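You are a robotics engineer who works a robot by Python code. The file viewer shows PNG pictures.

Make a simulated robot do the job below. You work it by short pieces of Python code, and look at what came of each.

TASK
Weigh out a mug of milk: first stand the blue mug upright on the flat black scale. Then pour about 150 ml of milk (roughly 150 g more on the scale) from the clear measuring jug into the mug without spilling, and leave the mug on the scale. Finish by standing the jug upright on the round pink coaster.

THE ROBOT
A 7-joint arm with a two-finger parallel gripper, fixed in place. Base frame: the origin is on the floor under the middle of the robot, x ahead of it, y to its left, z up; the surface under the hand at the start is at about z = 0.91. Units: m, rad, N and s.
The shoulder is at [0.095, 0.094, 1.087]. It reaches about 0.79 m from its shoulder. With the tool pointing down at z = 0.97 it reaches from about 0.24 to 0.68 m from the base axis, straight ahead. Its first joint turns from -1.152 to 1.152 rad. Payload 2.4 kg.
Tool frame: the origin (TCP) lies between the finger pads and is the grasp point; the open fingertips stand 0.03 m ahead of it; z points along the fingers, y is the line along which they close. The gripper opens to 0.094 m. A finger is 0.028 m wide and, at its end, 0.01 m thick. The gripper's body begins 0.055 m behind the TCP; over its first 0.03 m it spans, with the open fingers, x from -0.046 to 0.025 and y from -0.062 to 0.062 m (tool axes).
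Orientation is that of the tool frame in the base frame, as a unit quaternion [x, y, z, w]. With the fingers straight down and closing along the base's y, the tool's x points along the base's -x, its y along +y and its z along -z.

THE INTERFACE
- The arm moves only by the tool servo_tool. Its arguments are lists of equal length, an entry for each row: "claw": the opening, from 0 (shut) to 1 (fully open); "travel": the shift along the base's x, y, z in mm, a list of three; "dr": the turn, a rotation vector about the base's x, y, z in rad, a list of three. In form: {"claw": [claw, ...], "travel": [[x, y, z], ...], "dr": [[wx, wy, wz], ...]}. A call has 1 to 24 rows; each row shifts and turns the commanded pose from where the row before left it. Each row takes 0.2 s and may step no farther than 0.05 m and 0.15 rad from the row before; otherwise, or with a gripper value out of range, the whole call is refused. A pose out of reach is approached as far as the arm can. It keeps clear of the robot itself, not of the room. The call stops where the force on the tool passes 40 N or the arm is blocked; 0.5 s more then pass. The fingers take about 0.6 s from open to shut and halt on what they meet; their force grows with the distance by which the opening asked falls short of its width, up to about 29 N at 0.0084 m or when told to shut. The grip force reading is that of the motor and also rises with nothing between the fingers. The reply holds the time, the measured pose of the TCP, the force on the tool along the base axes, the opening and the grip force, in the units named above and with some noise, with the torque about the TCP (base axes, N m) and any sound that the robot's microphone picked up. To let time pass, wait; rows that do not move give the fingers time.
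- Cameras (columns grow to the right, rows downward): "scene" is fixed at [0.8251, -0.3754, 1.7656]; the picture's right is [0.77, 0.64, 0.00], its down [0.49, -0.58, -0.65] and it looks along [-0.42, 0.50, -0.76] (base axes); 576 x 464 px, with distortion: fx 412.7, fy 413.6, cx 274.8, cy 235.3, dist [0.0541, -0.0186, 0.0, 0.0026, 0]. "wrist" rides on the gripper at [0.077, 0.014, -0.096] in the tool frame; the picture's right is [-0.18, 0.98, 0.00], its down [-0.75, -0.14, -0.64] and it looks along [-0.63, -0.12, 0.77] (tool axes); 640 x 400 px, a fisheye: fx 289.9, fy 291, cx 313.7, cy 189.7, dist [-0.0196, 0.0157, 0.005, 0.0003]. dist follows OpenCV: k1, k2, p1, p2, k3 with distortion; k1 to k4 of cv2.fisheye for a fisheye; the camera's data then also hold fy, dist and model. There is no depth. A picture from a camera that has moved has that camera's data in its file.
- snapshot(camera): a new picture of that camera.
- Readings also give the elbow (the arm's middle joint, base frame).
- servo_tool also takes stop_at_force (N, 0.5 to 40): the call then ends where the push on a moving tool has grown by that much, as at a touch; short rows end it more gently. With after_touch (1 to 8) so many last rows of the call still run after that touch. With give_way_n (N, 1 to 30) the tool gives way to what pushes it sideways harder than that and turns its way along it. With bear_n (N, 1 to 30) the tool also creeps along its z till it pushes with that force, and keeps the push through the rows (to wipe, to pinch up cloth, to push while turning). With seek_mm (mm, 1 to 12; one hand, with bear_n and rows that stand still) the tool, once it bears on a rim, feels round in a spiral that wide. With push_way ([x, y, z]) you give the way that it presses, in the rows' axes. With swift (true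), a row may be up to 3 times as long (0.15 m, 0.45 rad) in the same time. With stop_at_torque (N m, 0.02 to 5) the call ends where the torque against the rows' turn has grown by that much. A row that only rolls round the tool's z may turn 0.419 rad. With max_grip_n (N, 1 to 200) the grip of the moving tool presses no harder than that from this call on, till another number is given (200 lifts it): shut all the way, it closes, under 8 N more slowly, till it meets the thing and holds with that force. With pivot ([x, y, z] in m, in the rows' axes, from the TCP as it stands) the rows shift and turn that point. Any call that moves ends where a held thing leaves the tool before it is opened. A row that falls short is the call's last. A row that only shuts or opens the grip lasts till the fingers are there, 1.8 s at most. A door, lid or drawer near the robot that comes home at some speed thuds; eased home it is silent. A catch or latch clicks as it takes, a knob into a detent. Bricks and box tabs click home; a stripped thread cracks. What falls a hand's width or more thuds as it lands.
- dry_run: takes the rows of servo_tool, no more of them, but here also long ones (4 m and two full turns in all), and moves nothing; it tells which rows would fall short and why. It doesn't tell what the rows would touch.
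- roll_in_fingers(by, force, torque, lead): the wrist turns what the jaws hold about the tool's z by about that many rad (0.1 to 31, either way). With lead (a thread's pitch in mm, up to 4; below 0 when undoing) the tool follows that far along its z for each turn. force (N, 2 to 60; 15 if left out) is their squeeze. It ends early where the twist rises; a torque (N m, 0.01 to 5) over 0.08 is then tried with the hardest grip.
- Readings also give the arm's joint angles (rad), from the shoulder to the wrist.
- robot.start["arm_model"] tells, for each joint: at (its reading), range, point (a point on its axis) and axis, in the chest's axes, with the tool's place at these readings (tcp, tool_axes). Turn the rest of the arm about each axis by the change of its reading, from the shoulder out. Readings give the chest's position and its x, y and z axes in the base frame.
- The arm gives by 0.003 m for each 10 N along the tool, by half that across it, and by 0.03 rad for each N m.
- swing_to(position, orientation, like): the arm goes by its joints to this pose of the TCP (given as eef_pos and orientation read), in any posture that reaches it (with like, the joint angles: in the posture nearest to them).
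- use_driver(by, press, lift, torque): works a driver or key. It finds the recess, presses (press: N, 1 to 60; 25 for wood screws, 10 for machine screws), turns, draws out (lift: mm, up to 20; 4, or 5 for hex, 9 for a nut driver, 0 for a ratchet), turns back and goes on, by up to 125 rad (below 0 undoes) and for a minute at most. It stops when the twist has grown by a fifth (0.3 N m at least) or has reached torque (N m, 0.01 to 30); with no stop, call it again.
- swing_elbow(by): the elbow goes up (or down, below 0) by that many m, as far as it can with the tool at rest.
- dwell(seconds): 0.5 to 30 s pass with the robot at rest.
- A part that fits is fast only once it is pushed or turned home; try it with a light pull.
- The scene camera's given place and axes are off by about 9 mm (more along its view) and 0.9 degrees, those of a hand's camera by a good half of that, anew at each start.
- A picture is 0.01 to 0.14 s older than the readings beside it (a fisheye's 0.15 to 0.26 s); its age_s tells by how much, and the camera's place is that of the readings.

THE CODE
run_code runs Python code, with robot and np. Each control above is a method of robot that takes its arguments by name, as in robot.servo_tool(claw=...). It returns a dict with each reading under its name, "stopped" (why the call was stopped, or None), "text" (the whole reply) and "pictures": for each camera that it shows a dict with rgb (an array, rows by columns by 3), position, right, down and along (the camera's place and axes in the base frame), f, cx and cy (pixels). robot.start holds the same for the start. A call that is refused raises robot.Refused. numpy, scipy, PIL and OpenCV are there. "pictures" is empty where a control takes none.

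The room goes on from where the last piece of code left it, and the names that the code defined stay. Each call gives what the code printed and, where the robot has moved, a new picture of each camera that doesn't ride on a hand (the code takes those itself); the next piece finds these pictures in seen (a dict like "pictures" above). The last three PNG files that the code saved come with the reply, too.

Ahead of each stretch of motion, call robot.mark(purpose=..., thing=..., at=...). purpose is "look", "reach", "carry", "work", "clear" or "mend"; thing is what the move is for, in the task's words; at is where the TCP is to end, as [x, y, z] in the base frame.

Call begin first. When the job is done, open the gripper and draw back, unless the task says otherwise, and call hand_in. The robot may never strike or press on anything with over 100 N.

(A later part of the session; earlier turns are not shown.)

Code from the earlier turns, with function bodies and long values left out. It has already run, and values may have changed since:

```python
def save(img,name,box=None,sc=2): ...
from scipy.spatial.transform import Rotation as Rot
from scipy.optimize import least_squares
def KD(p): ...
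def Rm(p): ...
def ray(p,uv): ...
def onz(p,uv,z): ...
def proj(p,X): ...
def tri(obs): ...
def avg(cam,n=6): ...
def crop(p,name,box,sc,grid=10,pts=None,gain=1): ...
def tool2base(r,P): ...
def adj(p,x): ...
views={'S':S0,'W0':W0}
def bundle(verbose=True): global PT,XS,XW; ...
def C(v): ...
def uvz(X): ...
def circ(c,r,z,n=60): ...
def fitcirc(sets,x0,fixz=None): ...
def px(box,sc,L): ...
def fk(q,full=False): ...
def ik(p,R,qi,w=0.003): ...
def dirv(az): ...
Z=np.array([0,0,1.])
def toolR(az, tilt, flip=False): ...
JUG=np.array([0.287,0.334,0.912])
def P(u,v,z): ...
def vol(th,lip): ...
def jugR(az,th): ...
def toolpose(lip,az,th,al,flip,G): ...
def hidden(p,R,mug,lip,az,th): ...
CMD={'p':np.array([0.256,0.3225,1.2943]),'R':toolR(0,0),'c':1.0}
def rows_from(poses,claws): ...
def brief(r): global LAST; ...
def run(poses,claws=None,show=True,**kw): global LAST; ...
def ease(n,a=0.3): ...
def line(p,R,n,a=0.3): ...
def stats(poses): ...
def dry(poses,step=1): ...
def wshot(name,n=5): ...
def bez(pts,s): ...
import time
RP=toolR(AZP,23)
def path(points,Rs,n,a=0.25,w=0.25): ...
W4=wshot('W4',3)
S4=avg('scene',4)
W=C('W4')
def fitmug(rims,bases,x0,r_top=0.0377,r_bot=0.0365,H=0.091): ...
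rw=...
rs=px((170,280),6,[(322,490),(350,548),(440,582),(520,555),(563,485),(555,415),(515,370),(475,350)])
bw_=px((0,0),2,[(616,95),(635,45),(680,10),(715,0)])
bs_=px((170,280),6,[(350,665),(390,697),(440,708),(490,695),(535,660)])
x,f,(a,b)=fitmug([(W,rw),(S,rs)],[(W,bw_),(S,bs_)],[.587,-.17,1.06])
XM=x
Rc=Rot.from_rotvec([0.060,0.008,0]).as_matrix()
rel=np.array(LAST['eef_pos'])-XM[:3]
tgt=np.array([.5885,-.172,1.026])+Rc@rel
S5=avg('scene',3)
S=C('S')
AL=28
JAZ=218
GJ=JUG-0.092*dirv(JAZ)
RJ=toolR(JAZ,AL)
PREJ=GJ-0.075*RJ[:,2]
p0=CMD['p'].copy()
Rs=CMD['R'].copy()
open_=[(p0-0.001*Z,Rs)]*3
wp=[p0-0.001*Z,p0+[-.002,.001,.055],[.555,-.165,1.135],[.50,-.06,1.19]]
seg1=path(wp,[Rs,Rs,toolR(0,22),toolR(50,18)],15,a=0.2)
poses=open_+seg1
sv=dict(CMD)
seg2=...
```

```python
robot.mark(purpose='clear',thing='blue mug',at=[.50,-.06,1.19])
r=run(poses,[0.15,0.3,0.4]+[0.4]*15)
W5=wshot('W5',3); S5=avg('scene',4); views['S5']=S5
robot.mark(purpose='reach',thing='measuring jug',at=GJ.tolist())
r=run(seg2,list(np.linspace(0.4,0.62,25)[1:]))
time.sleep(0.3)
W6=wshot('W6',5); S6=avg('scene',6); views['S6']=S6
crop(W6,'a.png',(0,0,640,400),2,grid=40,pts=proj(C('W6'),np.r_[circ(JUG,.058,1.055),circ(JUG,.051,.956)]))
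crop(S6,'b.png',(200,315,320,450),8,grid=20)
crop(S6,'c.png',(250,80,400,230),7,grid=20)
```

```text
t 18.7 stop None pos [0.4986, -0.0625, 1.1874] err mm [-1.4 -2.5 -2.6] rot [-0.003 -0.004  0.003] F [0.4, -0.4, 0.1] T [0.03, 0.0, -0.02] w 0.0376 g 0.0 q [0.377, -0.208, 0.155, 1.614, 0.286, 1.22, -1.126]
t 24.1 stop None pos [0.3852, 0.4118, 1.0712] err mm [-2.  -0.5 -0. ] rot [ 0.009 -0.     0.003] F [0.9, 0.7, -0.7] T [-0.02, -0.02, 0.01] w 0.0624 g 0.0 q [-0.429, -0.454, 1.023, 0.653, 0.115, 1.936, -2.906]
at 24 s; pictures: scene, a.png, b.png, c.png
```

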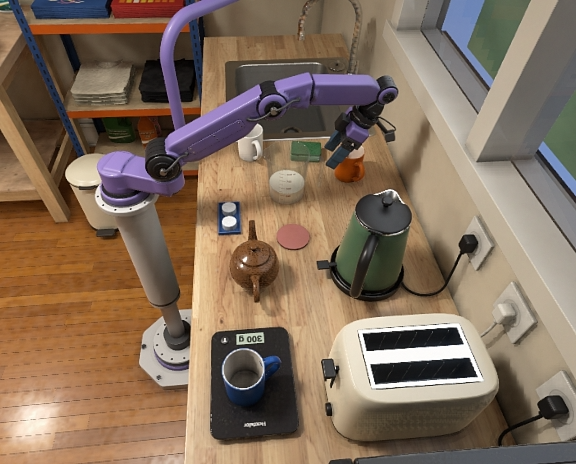

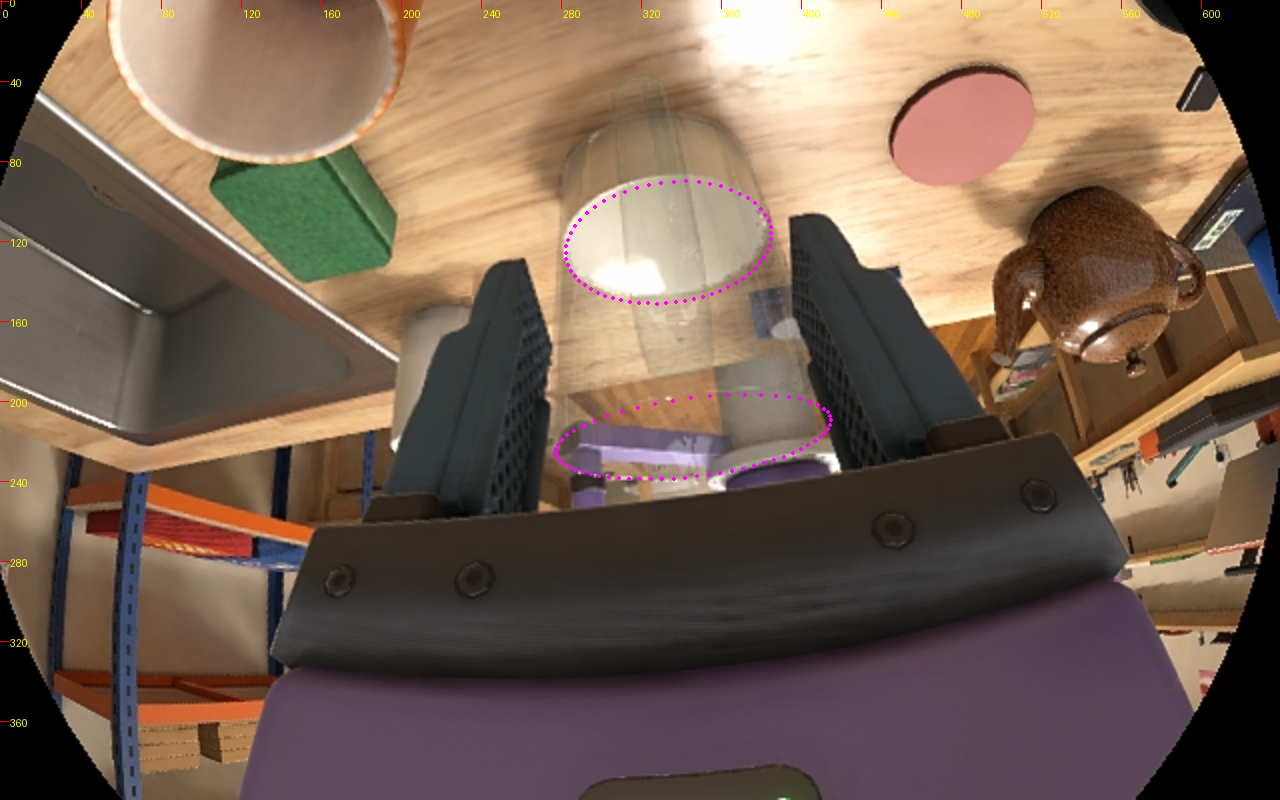

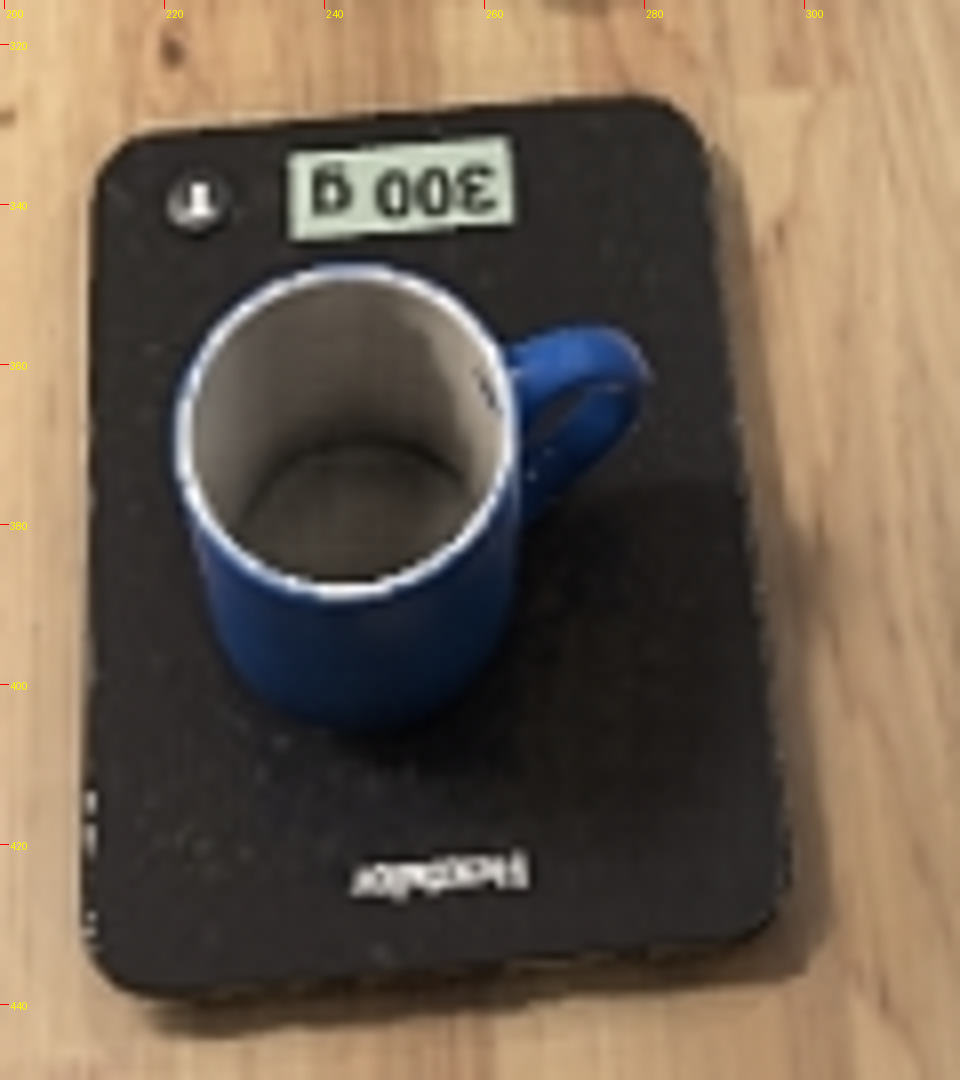

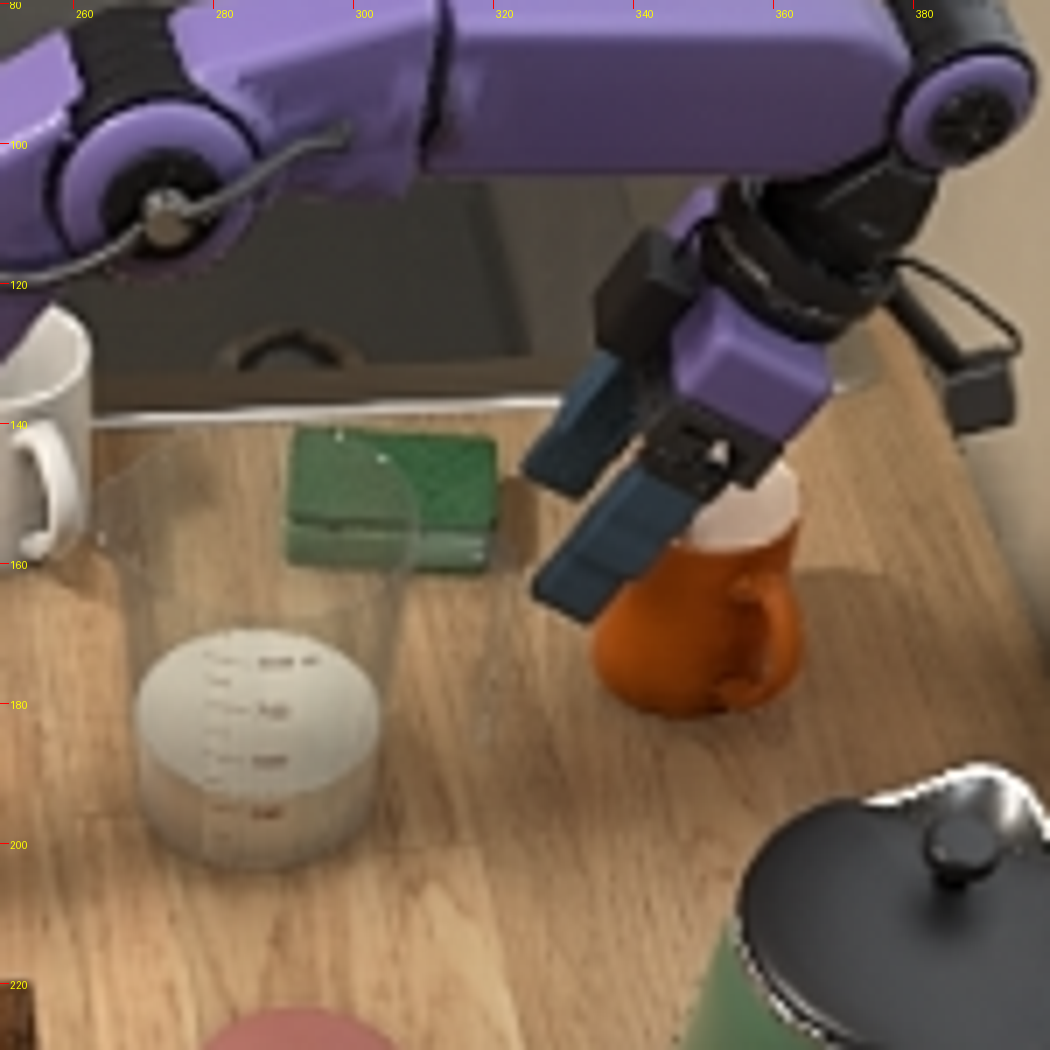

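```python
hd=dirv(JAZ); hl=np.cross(Z,hd)
def hp(r,l,z): return np.array([JUG[0],JUG[1],0])-r*hd+l*hl+z*Z
pts=[hp(.092,l,z) for l in(-.0105,.0105) for z in np.arange(.945,1.046,.01)]
crop(W6,'a.png',(265,25,425,250),5,grid=20,pts=proj(C('W6'),pts),gain=2.2)
crop(S6,'b.png',(295,140,345,200),16,grid=10,pts=proj(C('S6'),pts),gain=2.5)
crop(W5,'c.png',(0,0,640,400),2,grid=40)
```

```text
at 24 s; pictures: a.png, b.png, c.png
```

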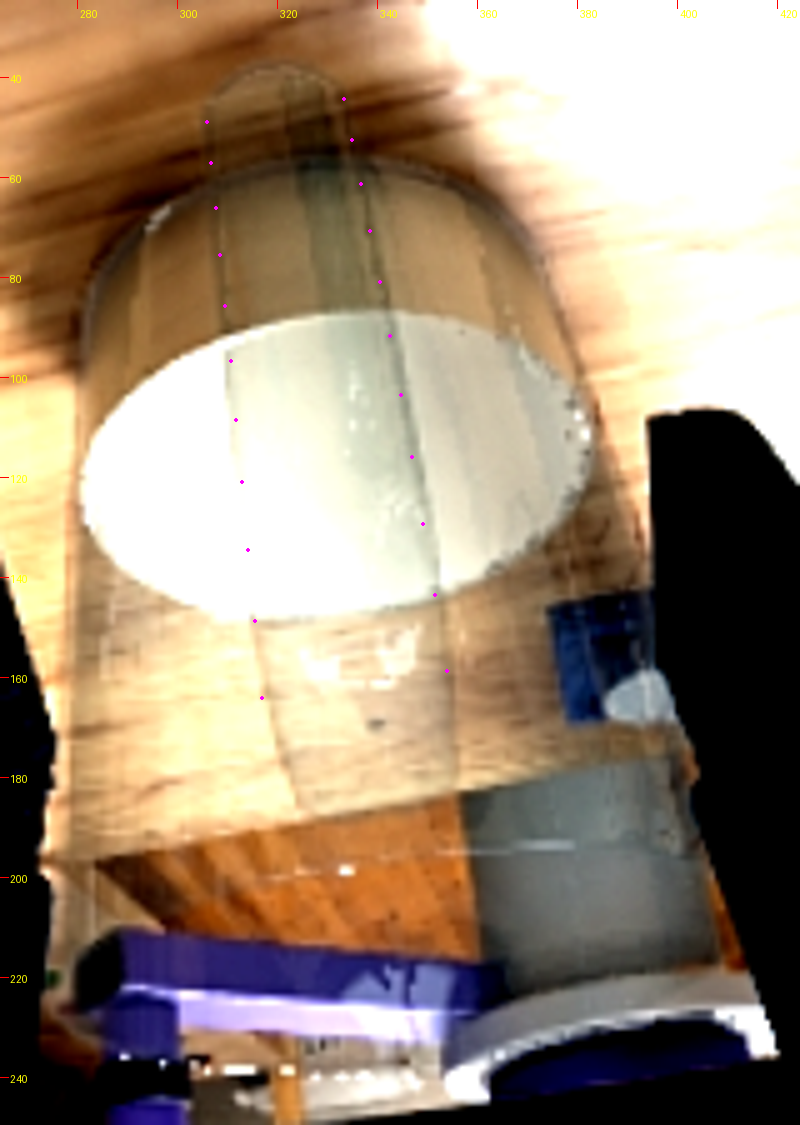

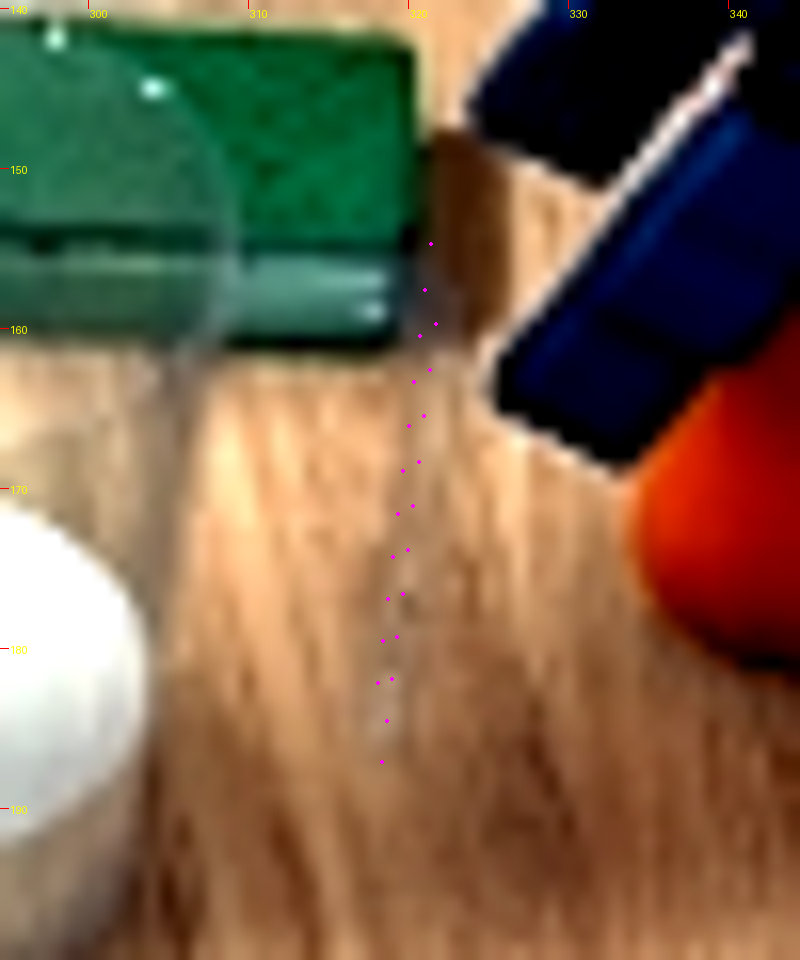

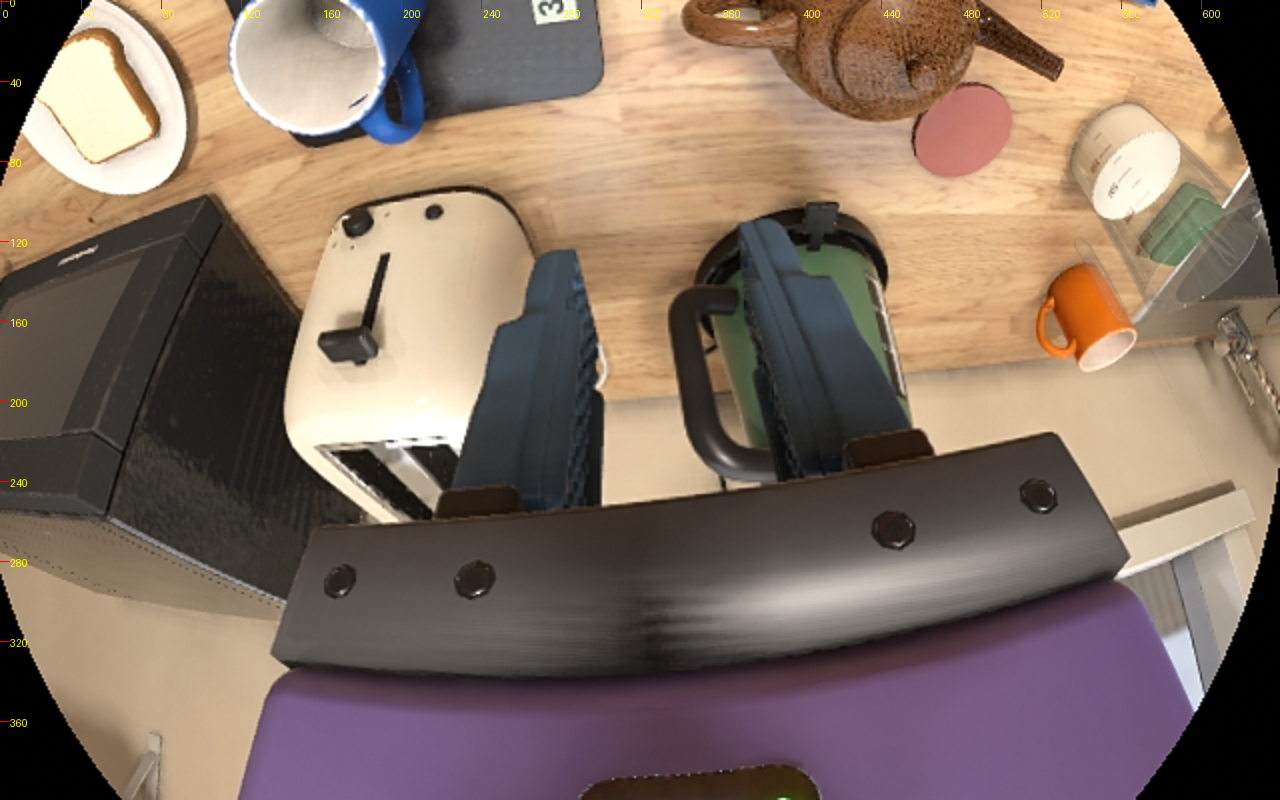

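```python
robot.mark(purpose='reach',thing='measuring jug',at=GJ.tolist())
poses=line(GJ,RJ,7)
r=run(poses,[0.6,0.57,0.54,0.5,0.47,0.45,0.45])
r=robot.servo_tool(claw=[0.0],travel=[[0,0,0]],dr=[[0,0,0]]); CMD['c']=0.0; brief(r)
W7=wshot('W7',4); S7=avg('scene',4); views['S7']=S7
crop(W7,'a.png',(0,0,640,400),2,grid=40,pts=proj(C('W7'),np.r_[circ(JUG,.058,1.055),circ(JUG,.051,.956),pts]))
crop(S7,'c.png',(250,80,400,230),7,grid=20)
```

```text
t 25.8 stop None pos [0.3588, 0.3916, 1.0053] err mm [-0.7  1.   0.3] rot [0.006 0.003 0.003] F [0.3, -0.3, 0.1] T [0.0, -0.03, 0.04] w 0.0427 g 0.2 q [-0.271, -0.667, 0.962, 1.026, 0.131, 1.621, -2.897]
t 27.0 stop None pos [0.3593, 0.3915, 1.005] err mm [-0.2  0.9  0. ] rot [ 0.009 -0.001  0.002] F [0.5, 0.2, 1.5] T [0.0, -0.06, 0.0] w 0.0263 g 28.9 q [-0.271, -0.663, 0.963, 1.021, 0.129, 1.623, -2.897]
at 27 s; pictures: scene, a.png, c.png
```

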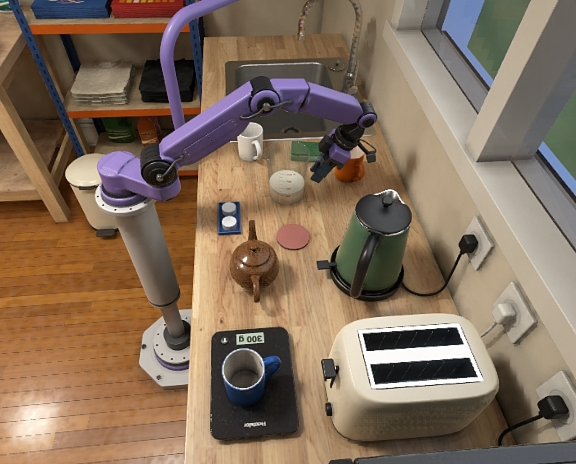

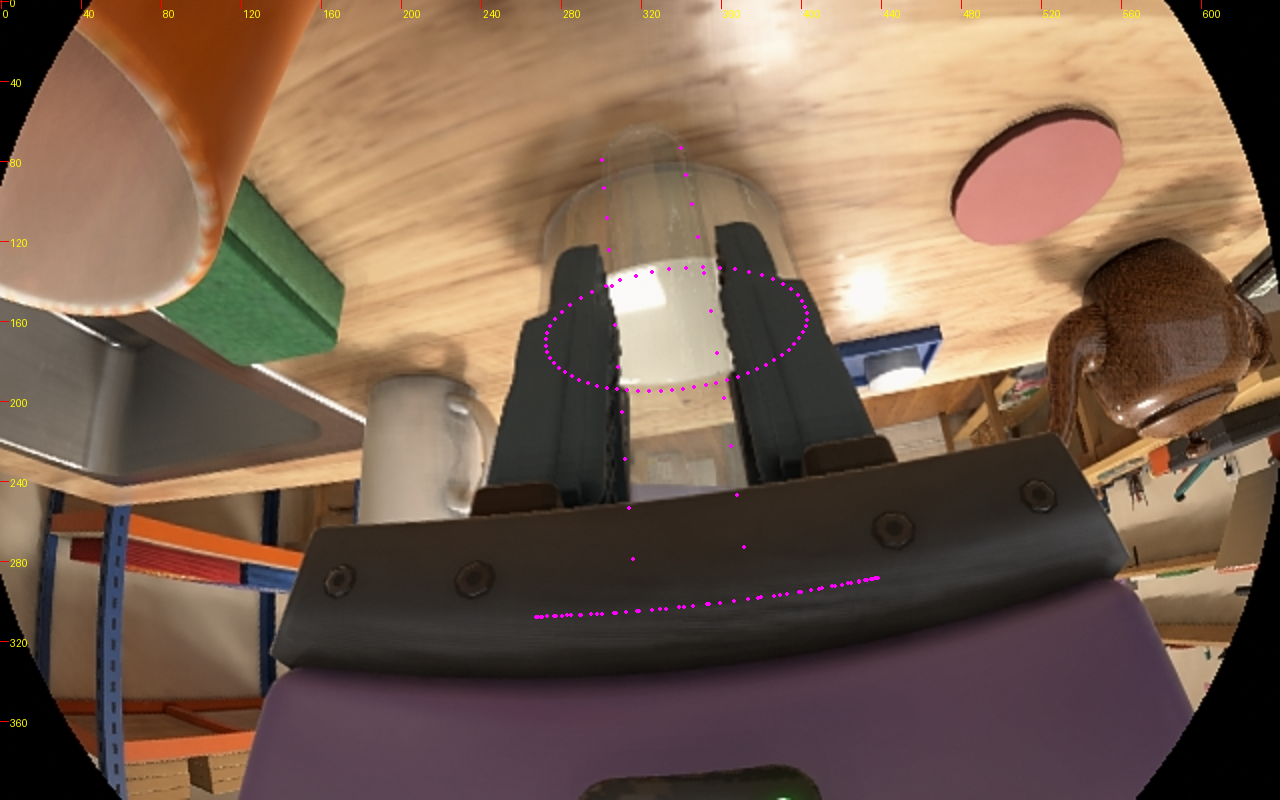

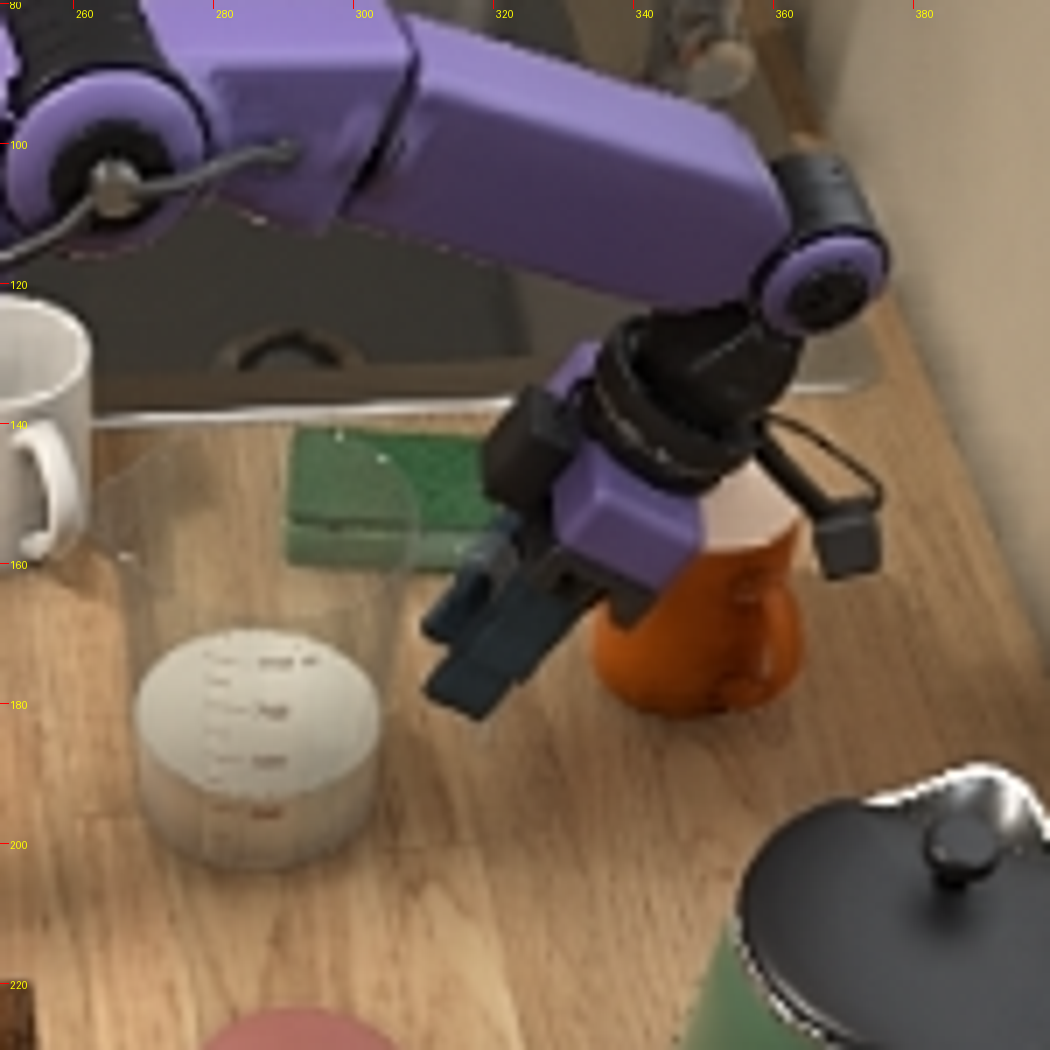

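```python
robot.mark(purpose='carry',thing='measuring jug',at=(GJ+[0,-.005,.045]).tolist())
poses=line(GJ+[-.003,-.006,.045],RJ,7)
r=run(poses+[poses[-1]]*2)
W8=wshot('W8',4); S8=avg('scene',6); views['S8']=S8
def carry(X,A,B): # points moved rigidly with the tool from view A to view B
    return B['tcp']+(np.array(X)-A['tcp'])@A['R']@B['R'].T
jp=np.r_[circ(JUG,.058,1.055),circ(JUG,.0486,.912)]
crop(W8,'a.png',(240,30,440,260),5,grid=20,pts=proj(C('W8'),carry(np.r_[jp,pts],W7,W8)))
crop(W7,'b.png',(240,30,440,260),5,grid=20,pts=proj(C('W7'),np.r_[jp,pts]))
crop(S8,'c.png',(240,100,360,220),9,grid=20,pts=proj(C('S8'),carry(jp,W7,W8)))
```

```text
t 28.9 stop None pos [0.3579, 0.3855, 1.0493] err mm [ 1.4  0.9 -0.7] rot [ 0.007 -0.002  0.001] F [0.1, 0.0, -4.5] T [0.22, -0.33, 0.01] w 0.0263 g 28.5 q [-0.276, -0.656, 0.878, 1.018, 0.127, 1.712, -2.887]
at 29 s; pictures: scene, a.png, b.png, c.png
```

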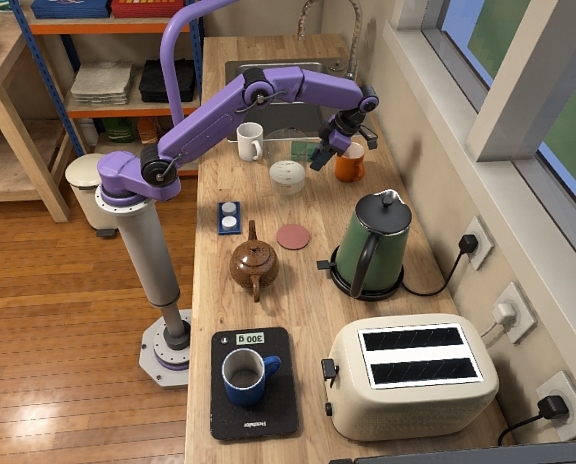

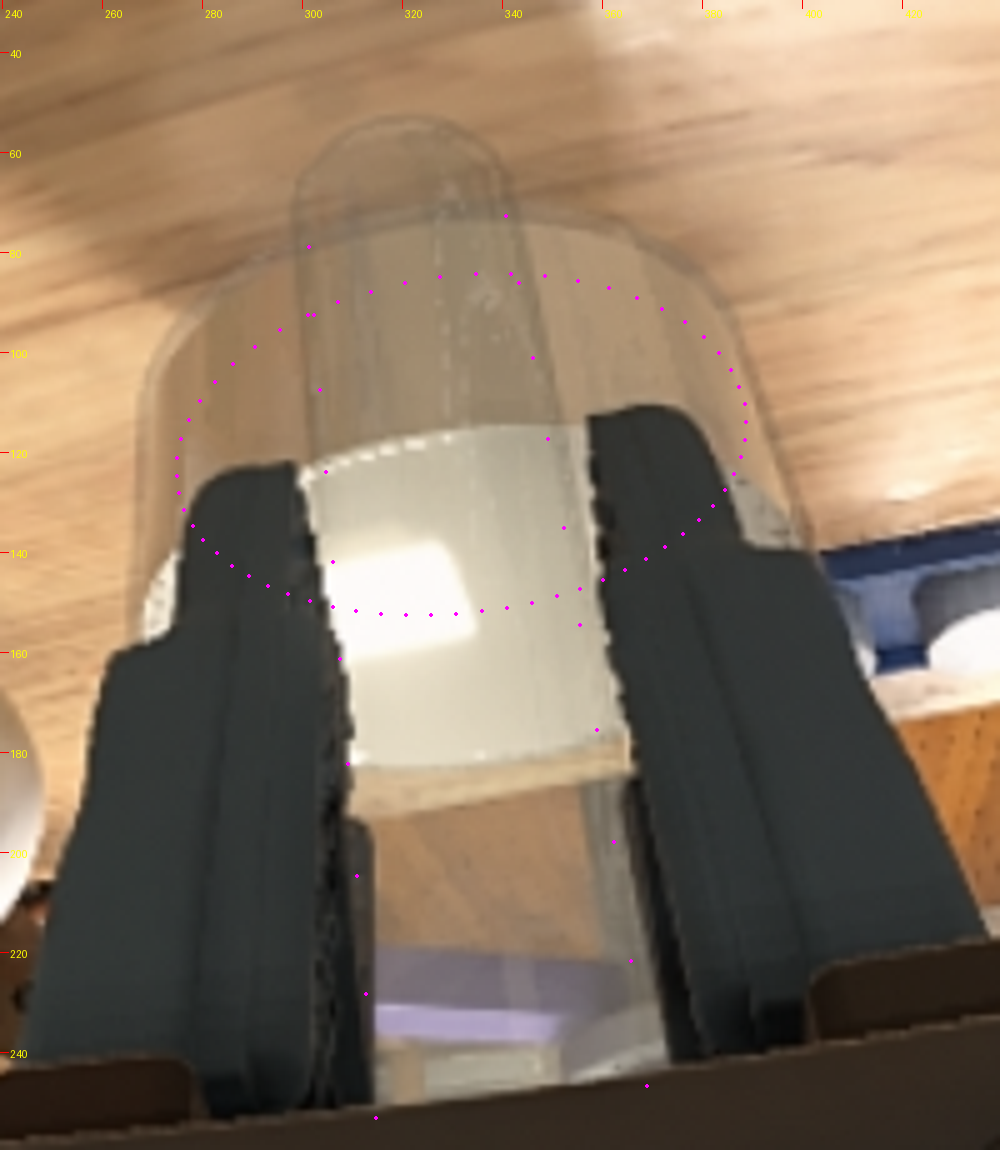

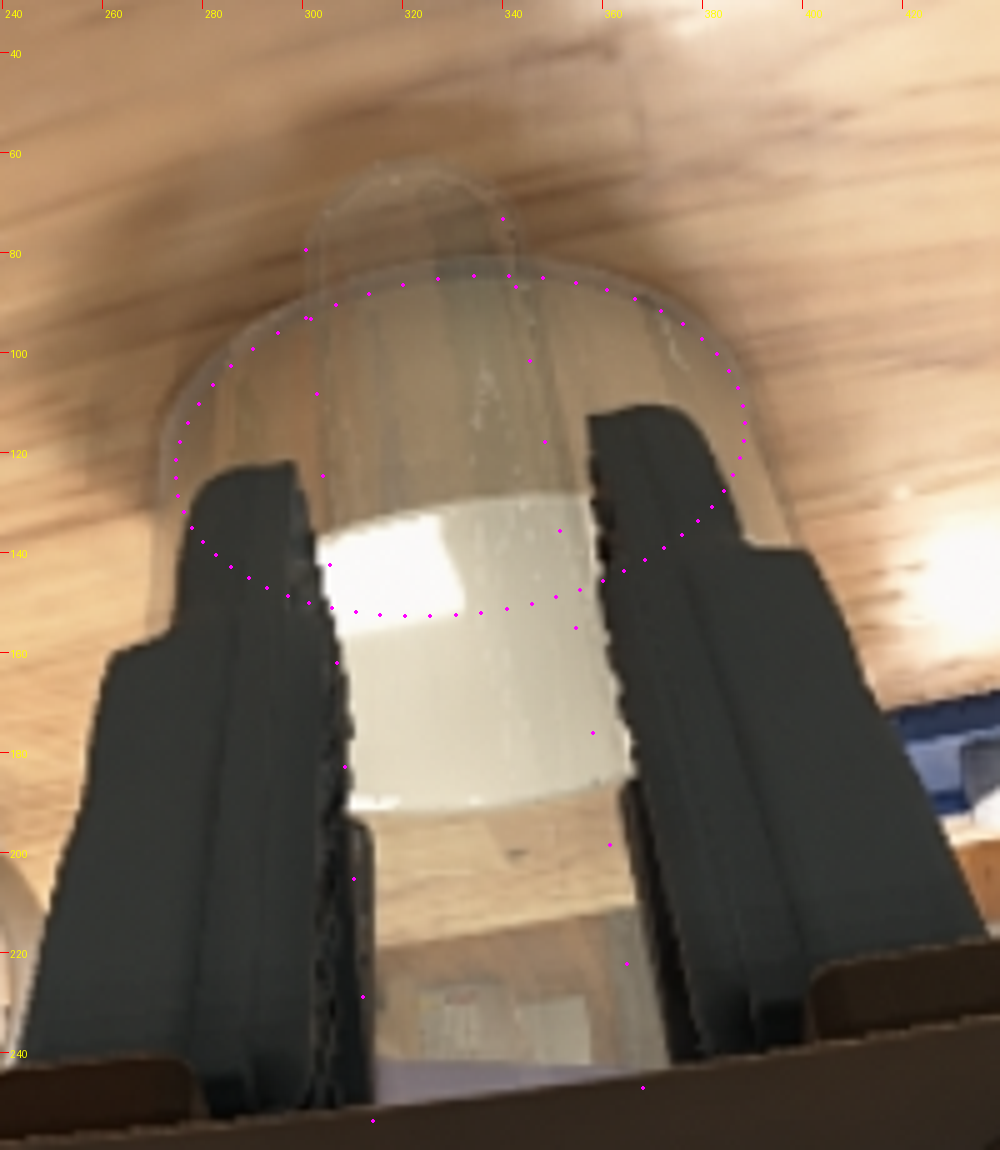

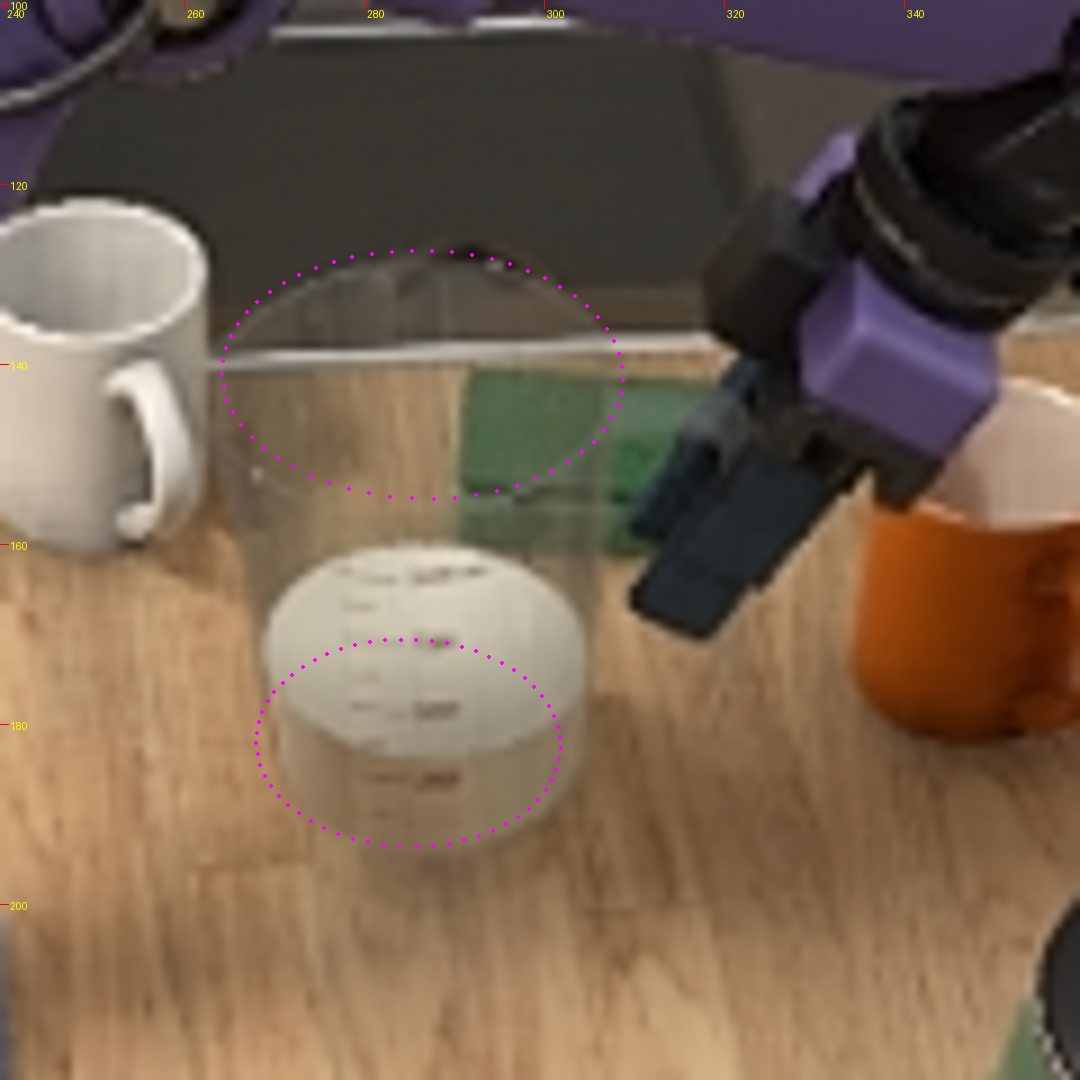

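```python
r=robot.dwell(seconds=1.5); brief(r)
W9=wshot('W9',4); S9=avg('scene',6); views['S9']=S9
crop(W9,'a.png',(240,30,440,260),5,grid=20,pts=proj(C('W9'),carry(np.r_[jp,pts],W7,W9)))
crop(S9,'c.png',(240,100,360,220),9,grid=20,pts=proj(C('S9'),carry(jp,W7,W9)))
for Wx in(W7,W8,W9):
    col=Wx['rgb'][100:200,335:345].astype(float).mean((1,2)); d=np.diff(col); print(100+d.argmax(),100+d.argmin(),np.round(d[d.argmax()-2:d.argmax()+3],0))
```

```text
t 30.4 stop None pos [0.3579, 0.3855, 1.0492] err mm [ 1.4  0.9 -0.8] rot [ 0.007 -0.002  0.001] F [-0.8, -0.3, -4.8] T [0.26, -0.31, 0.02] w 0.0263 g 29.1 q [-0.276, -0.656, 0.878, 1.018, 0.127, 1.712, -2.887]
129 190 [ 3. 23. 25.  0. -2.]
114 188 [-1.  6. 31.  3. -1.]
114 188 [ 5. 16. 23. -1. -1.]
at 30 s; pictures: scene, a.png, c.png
```

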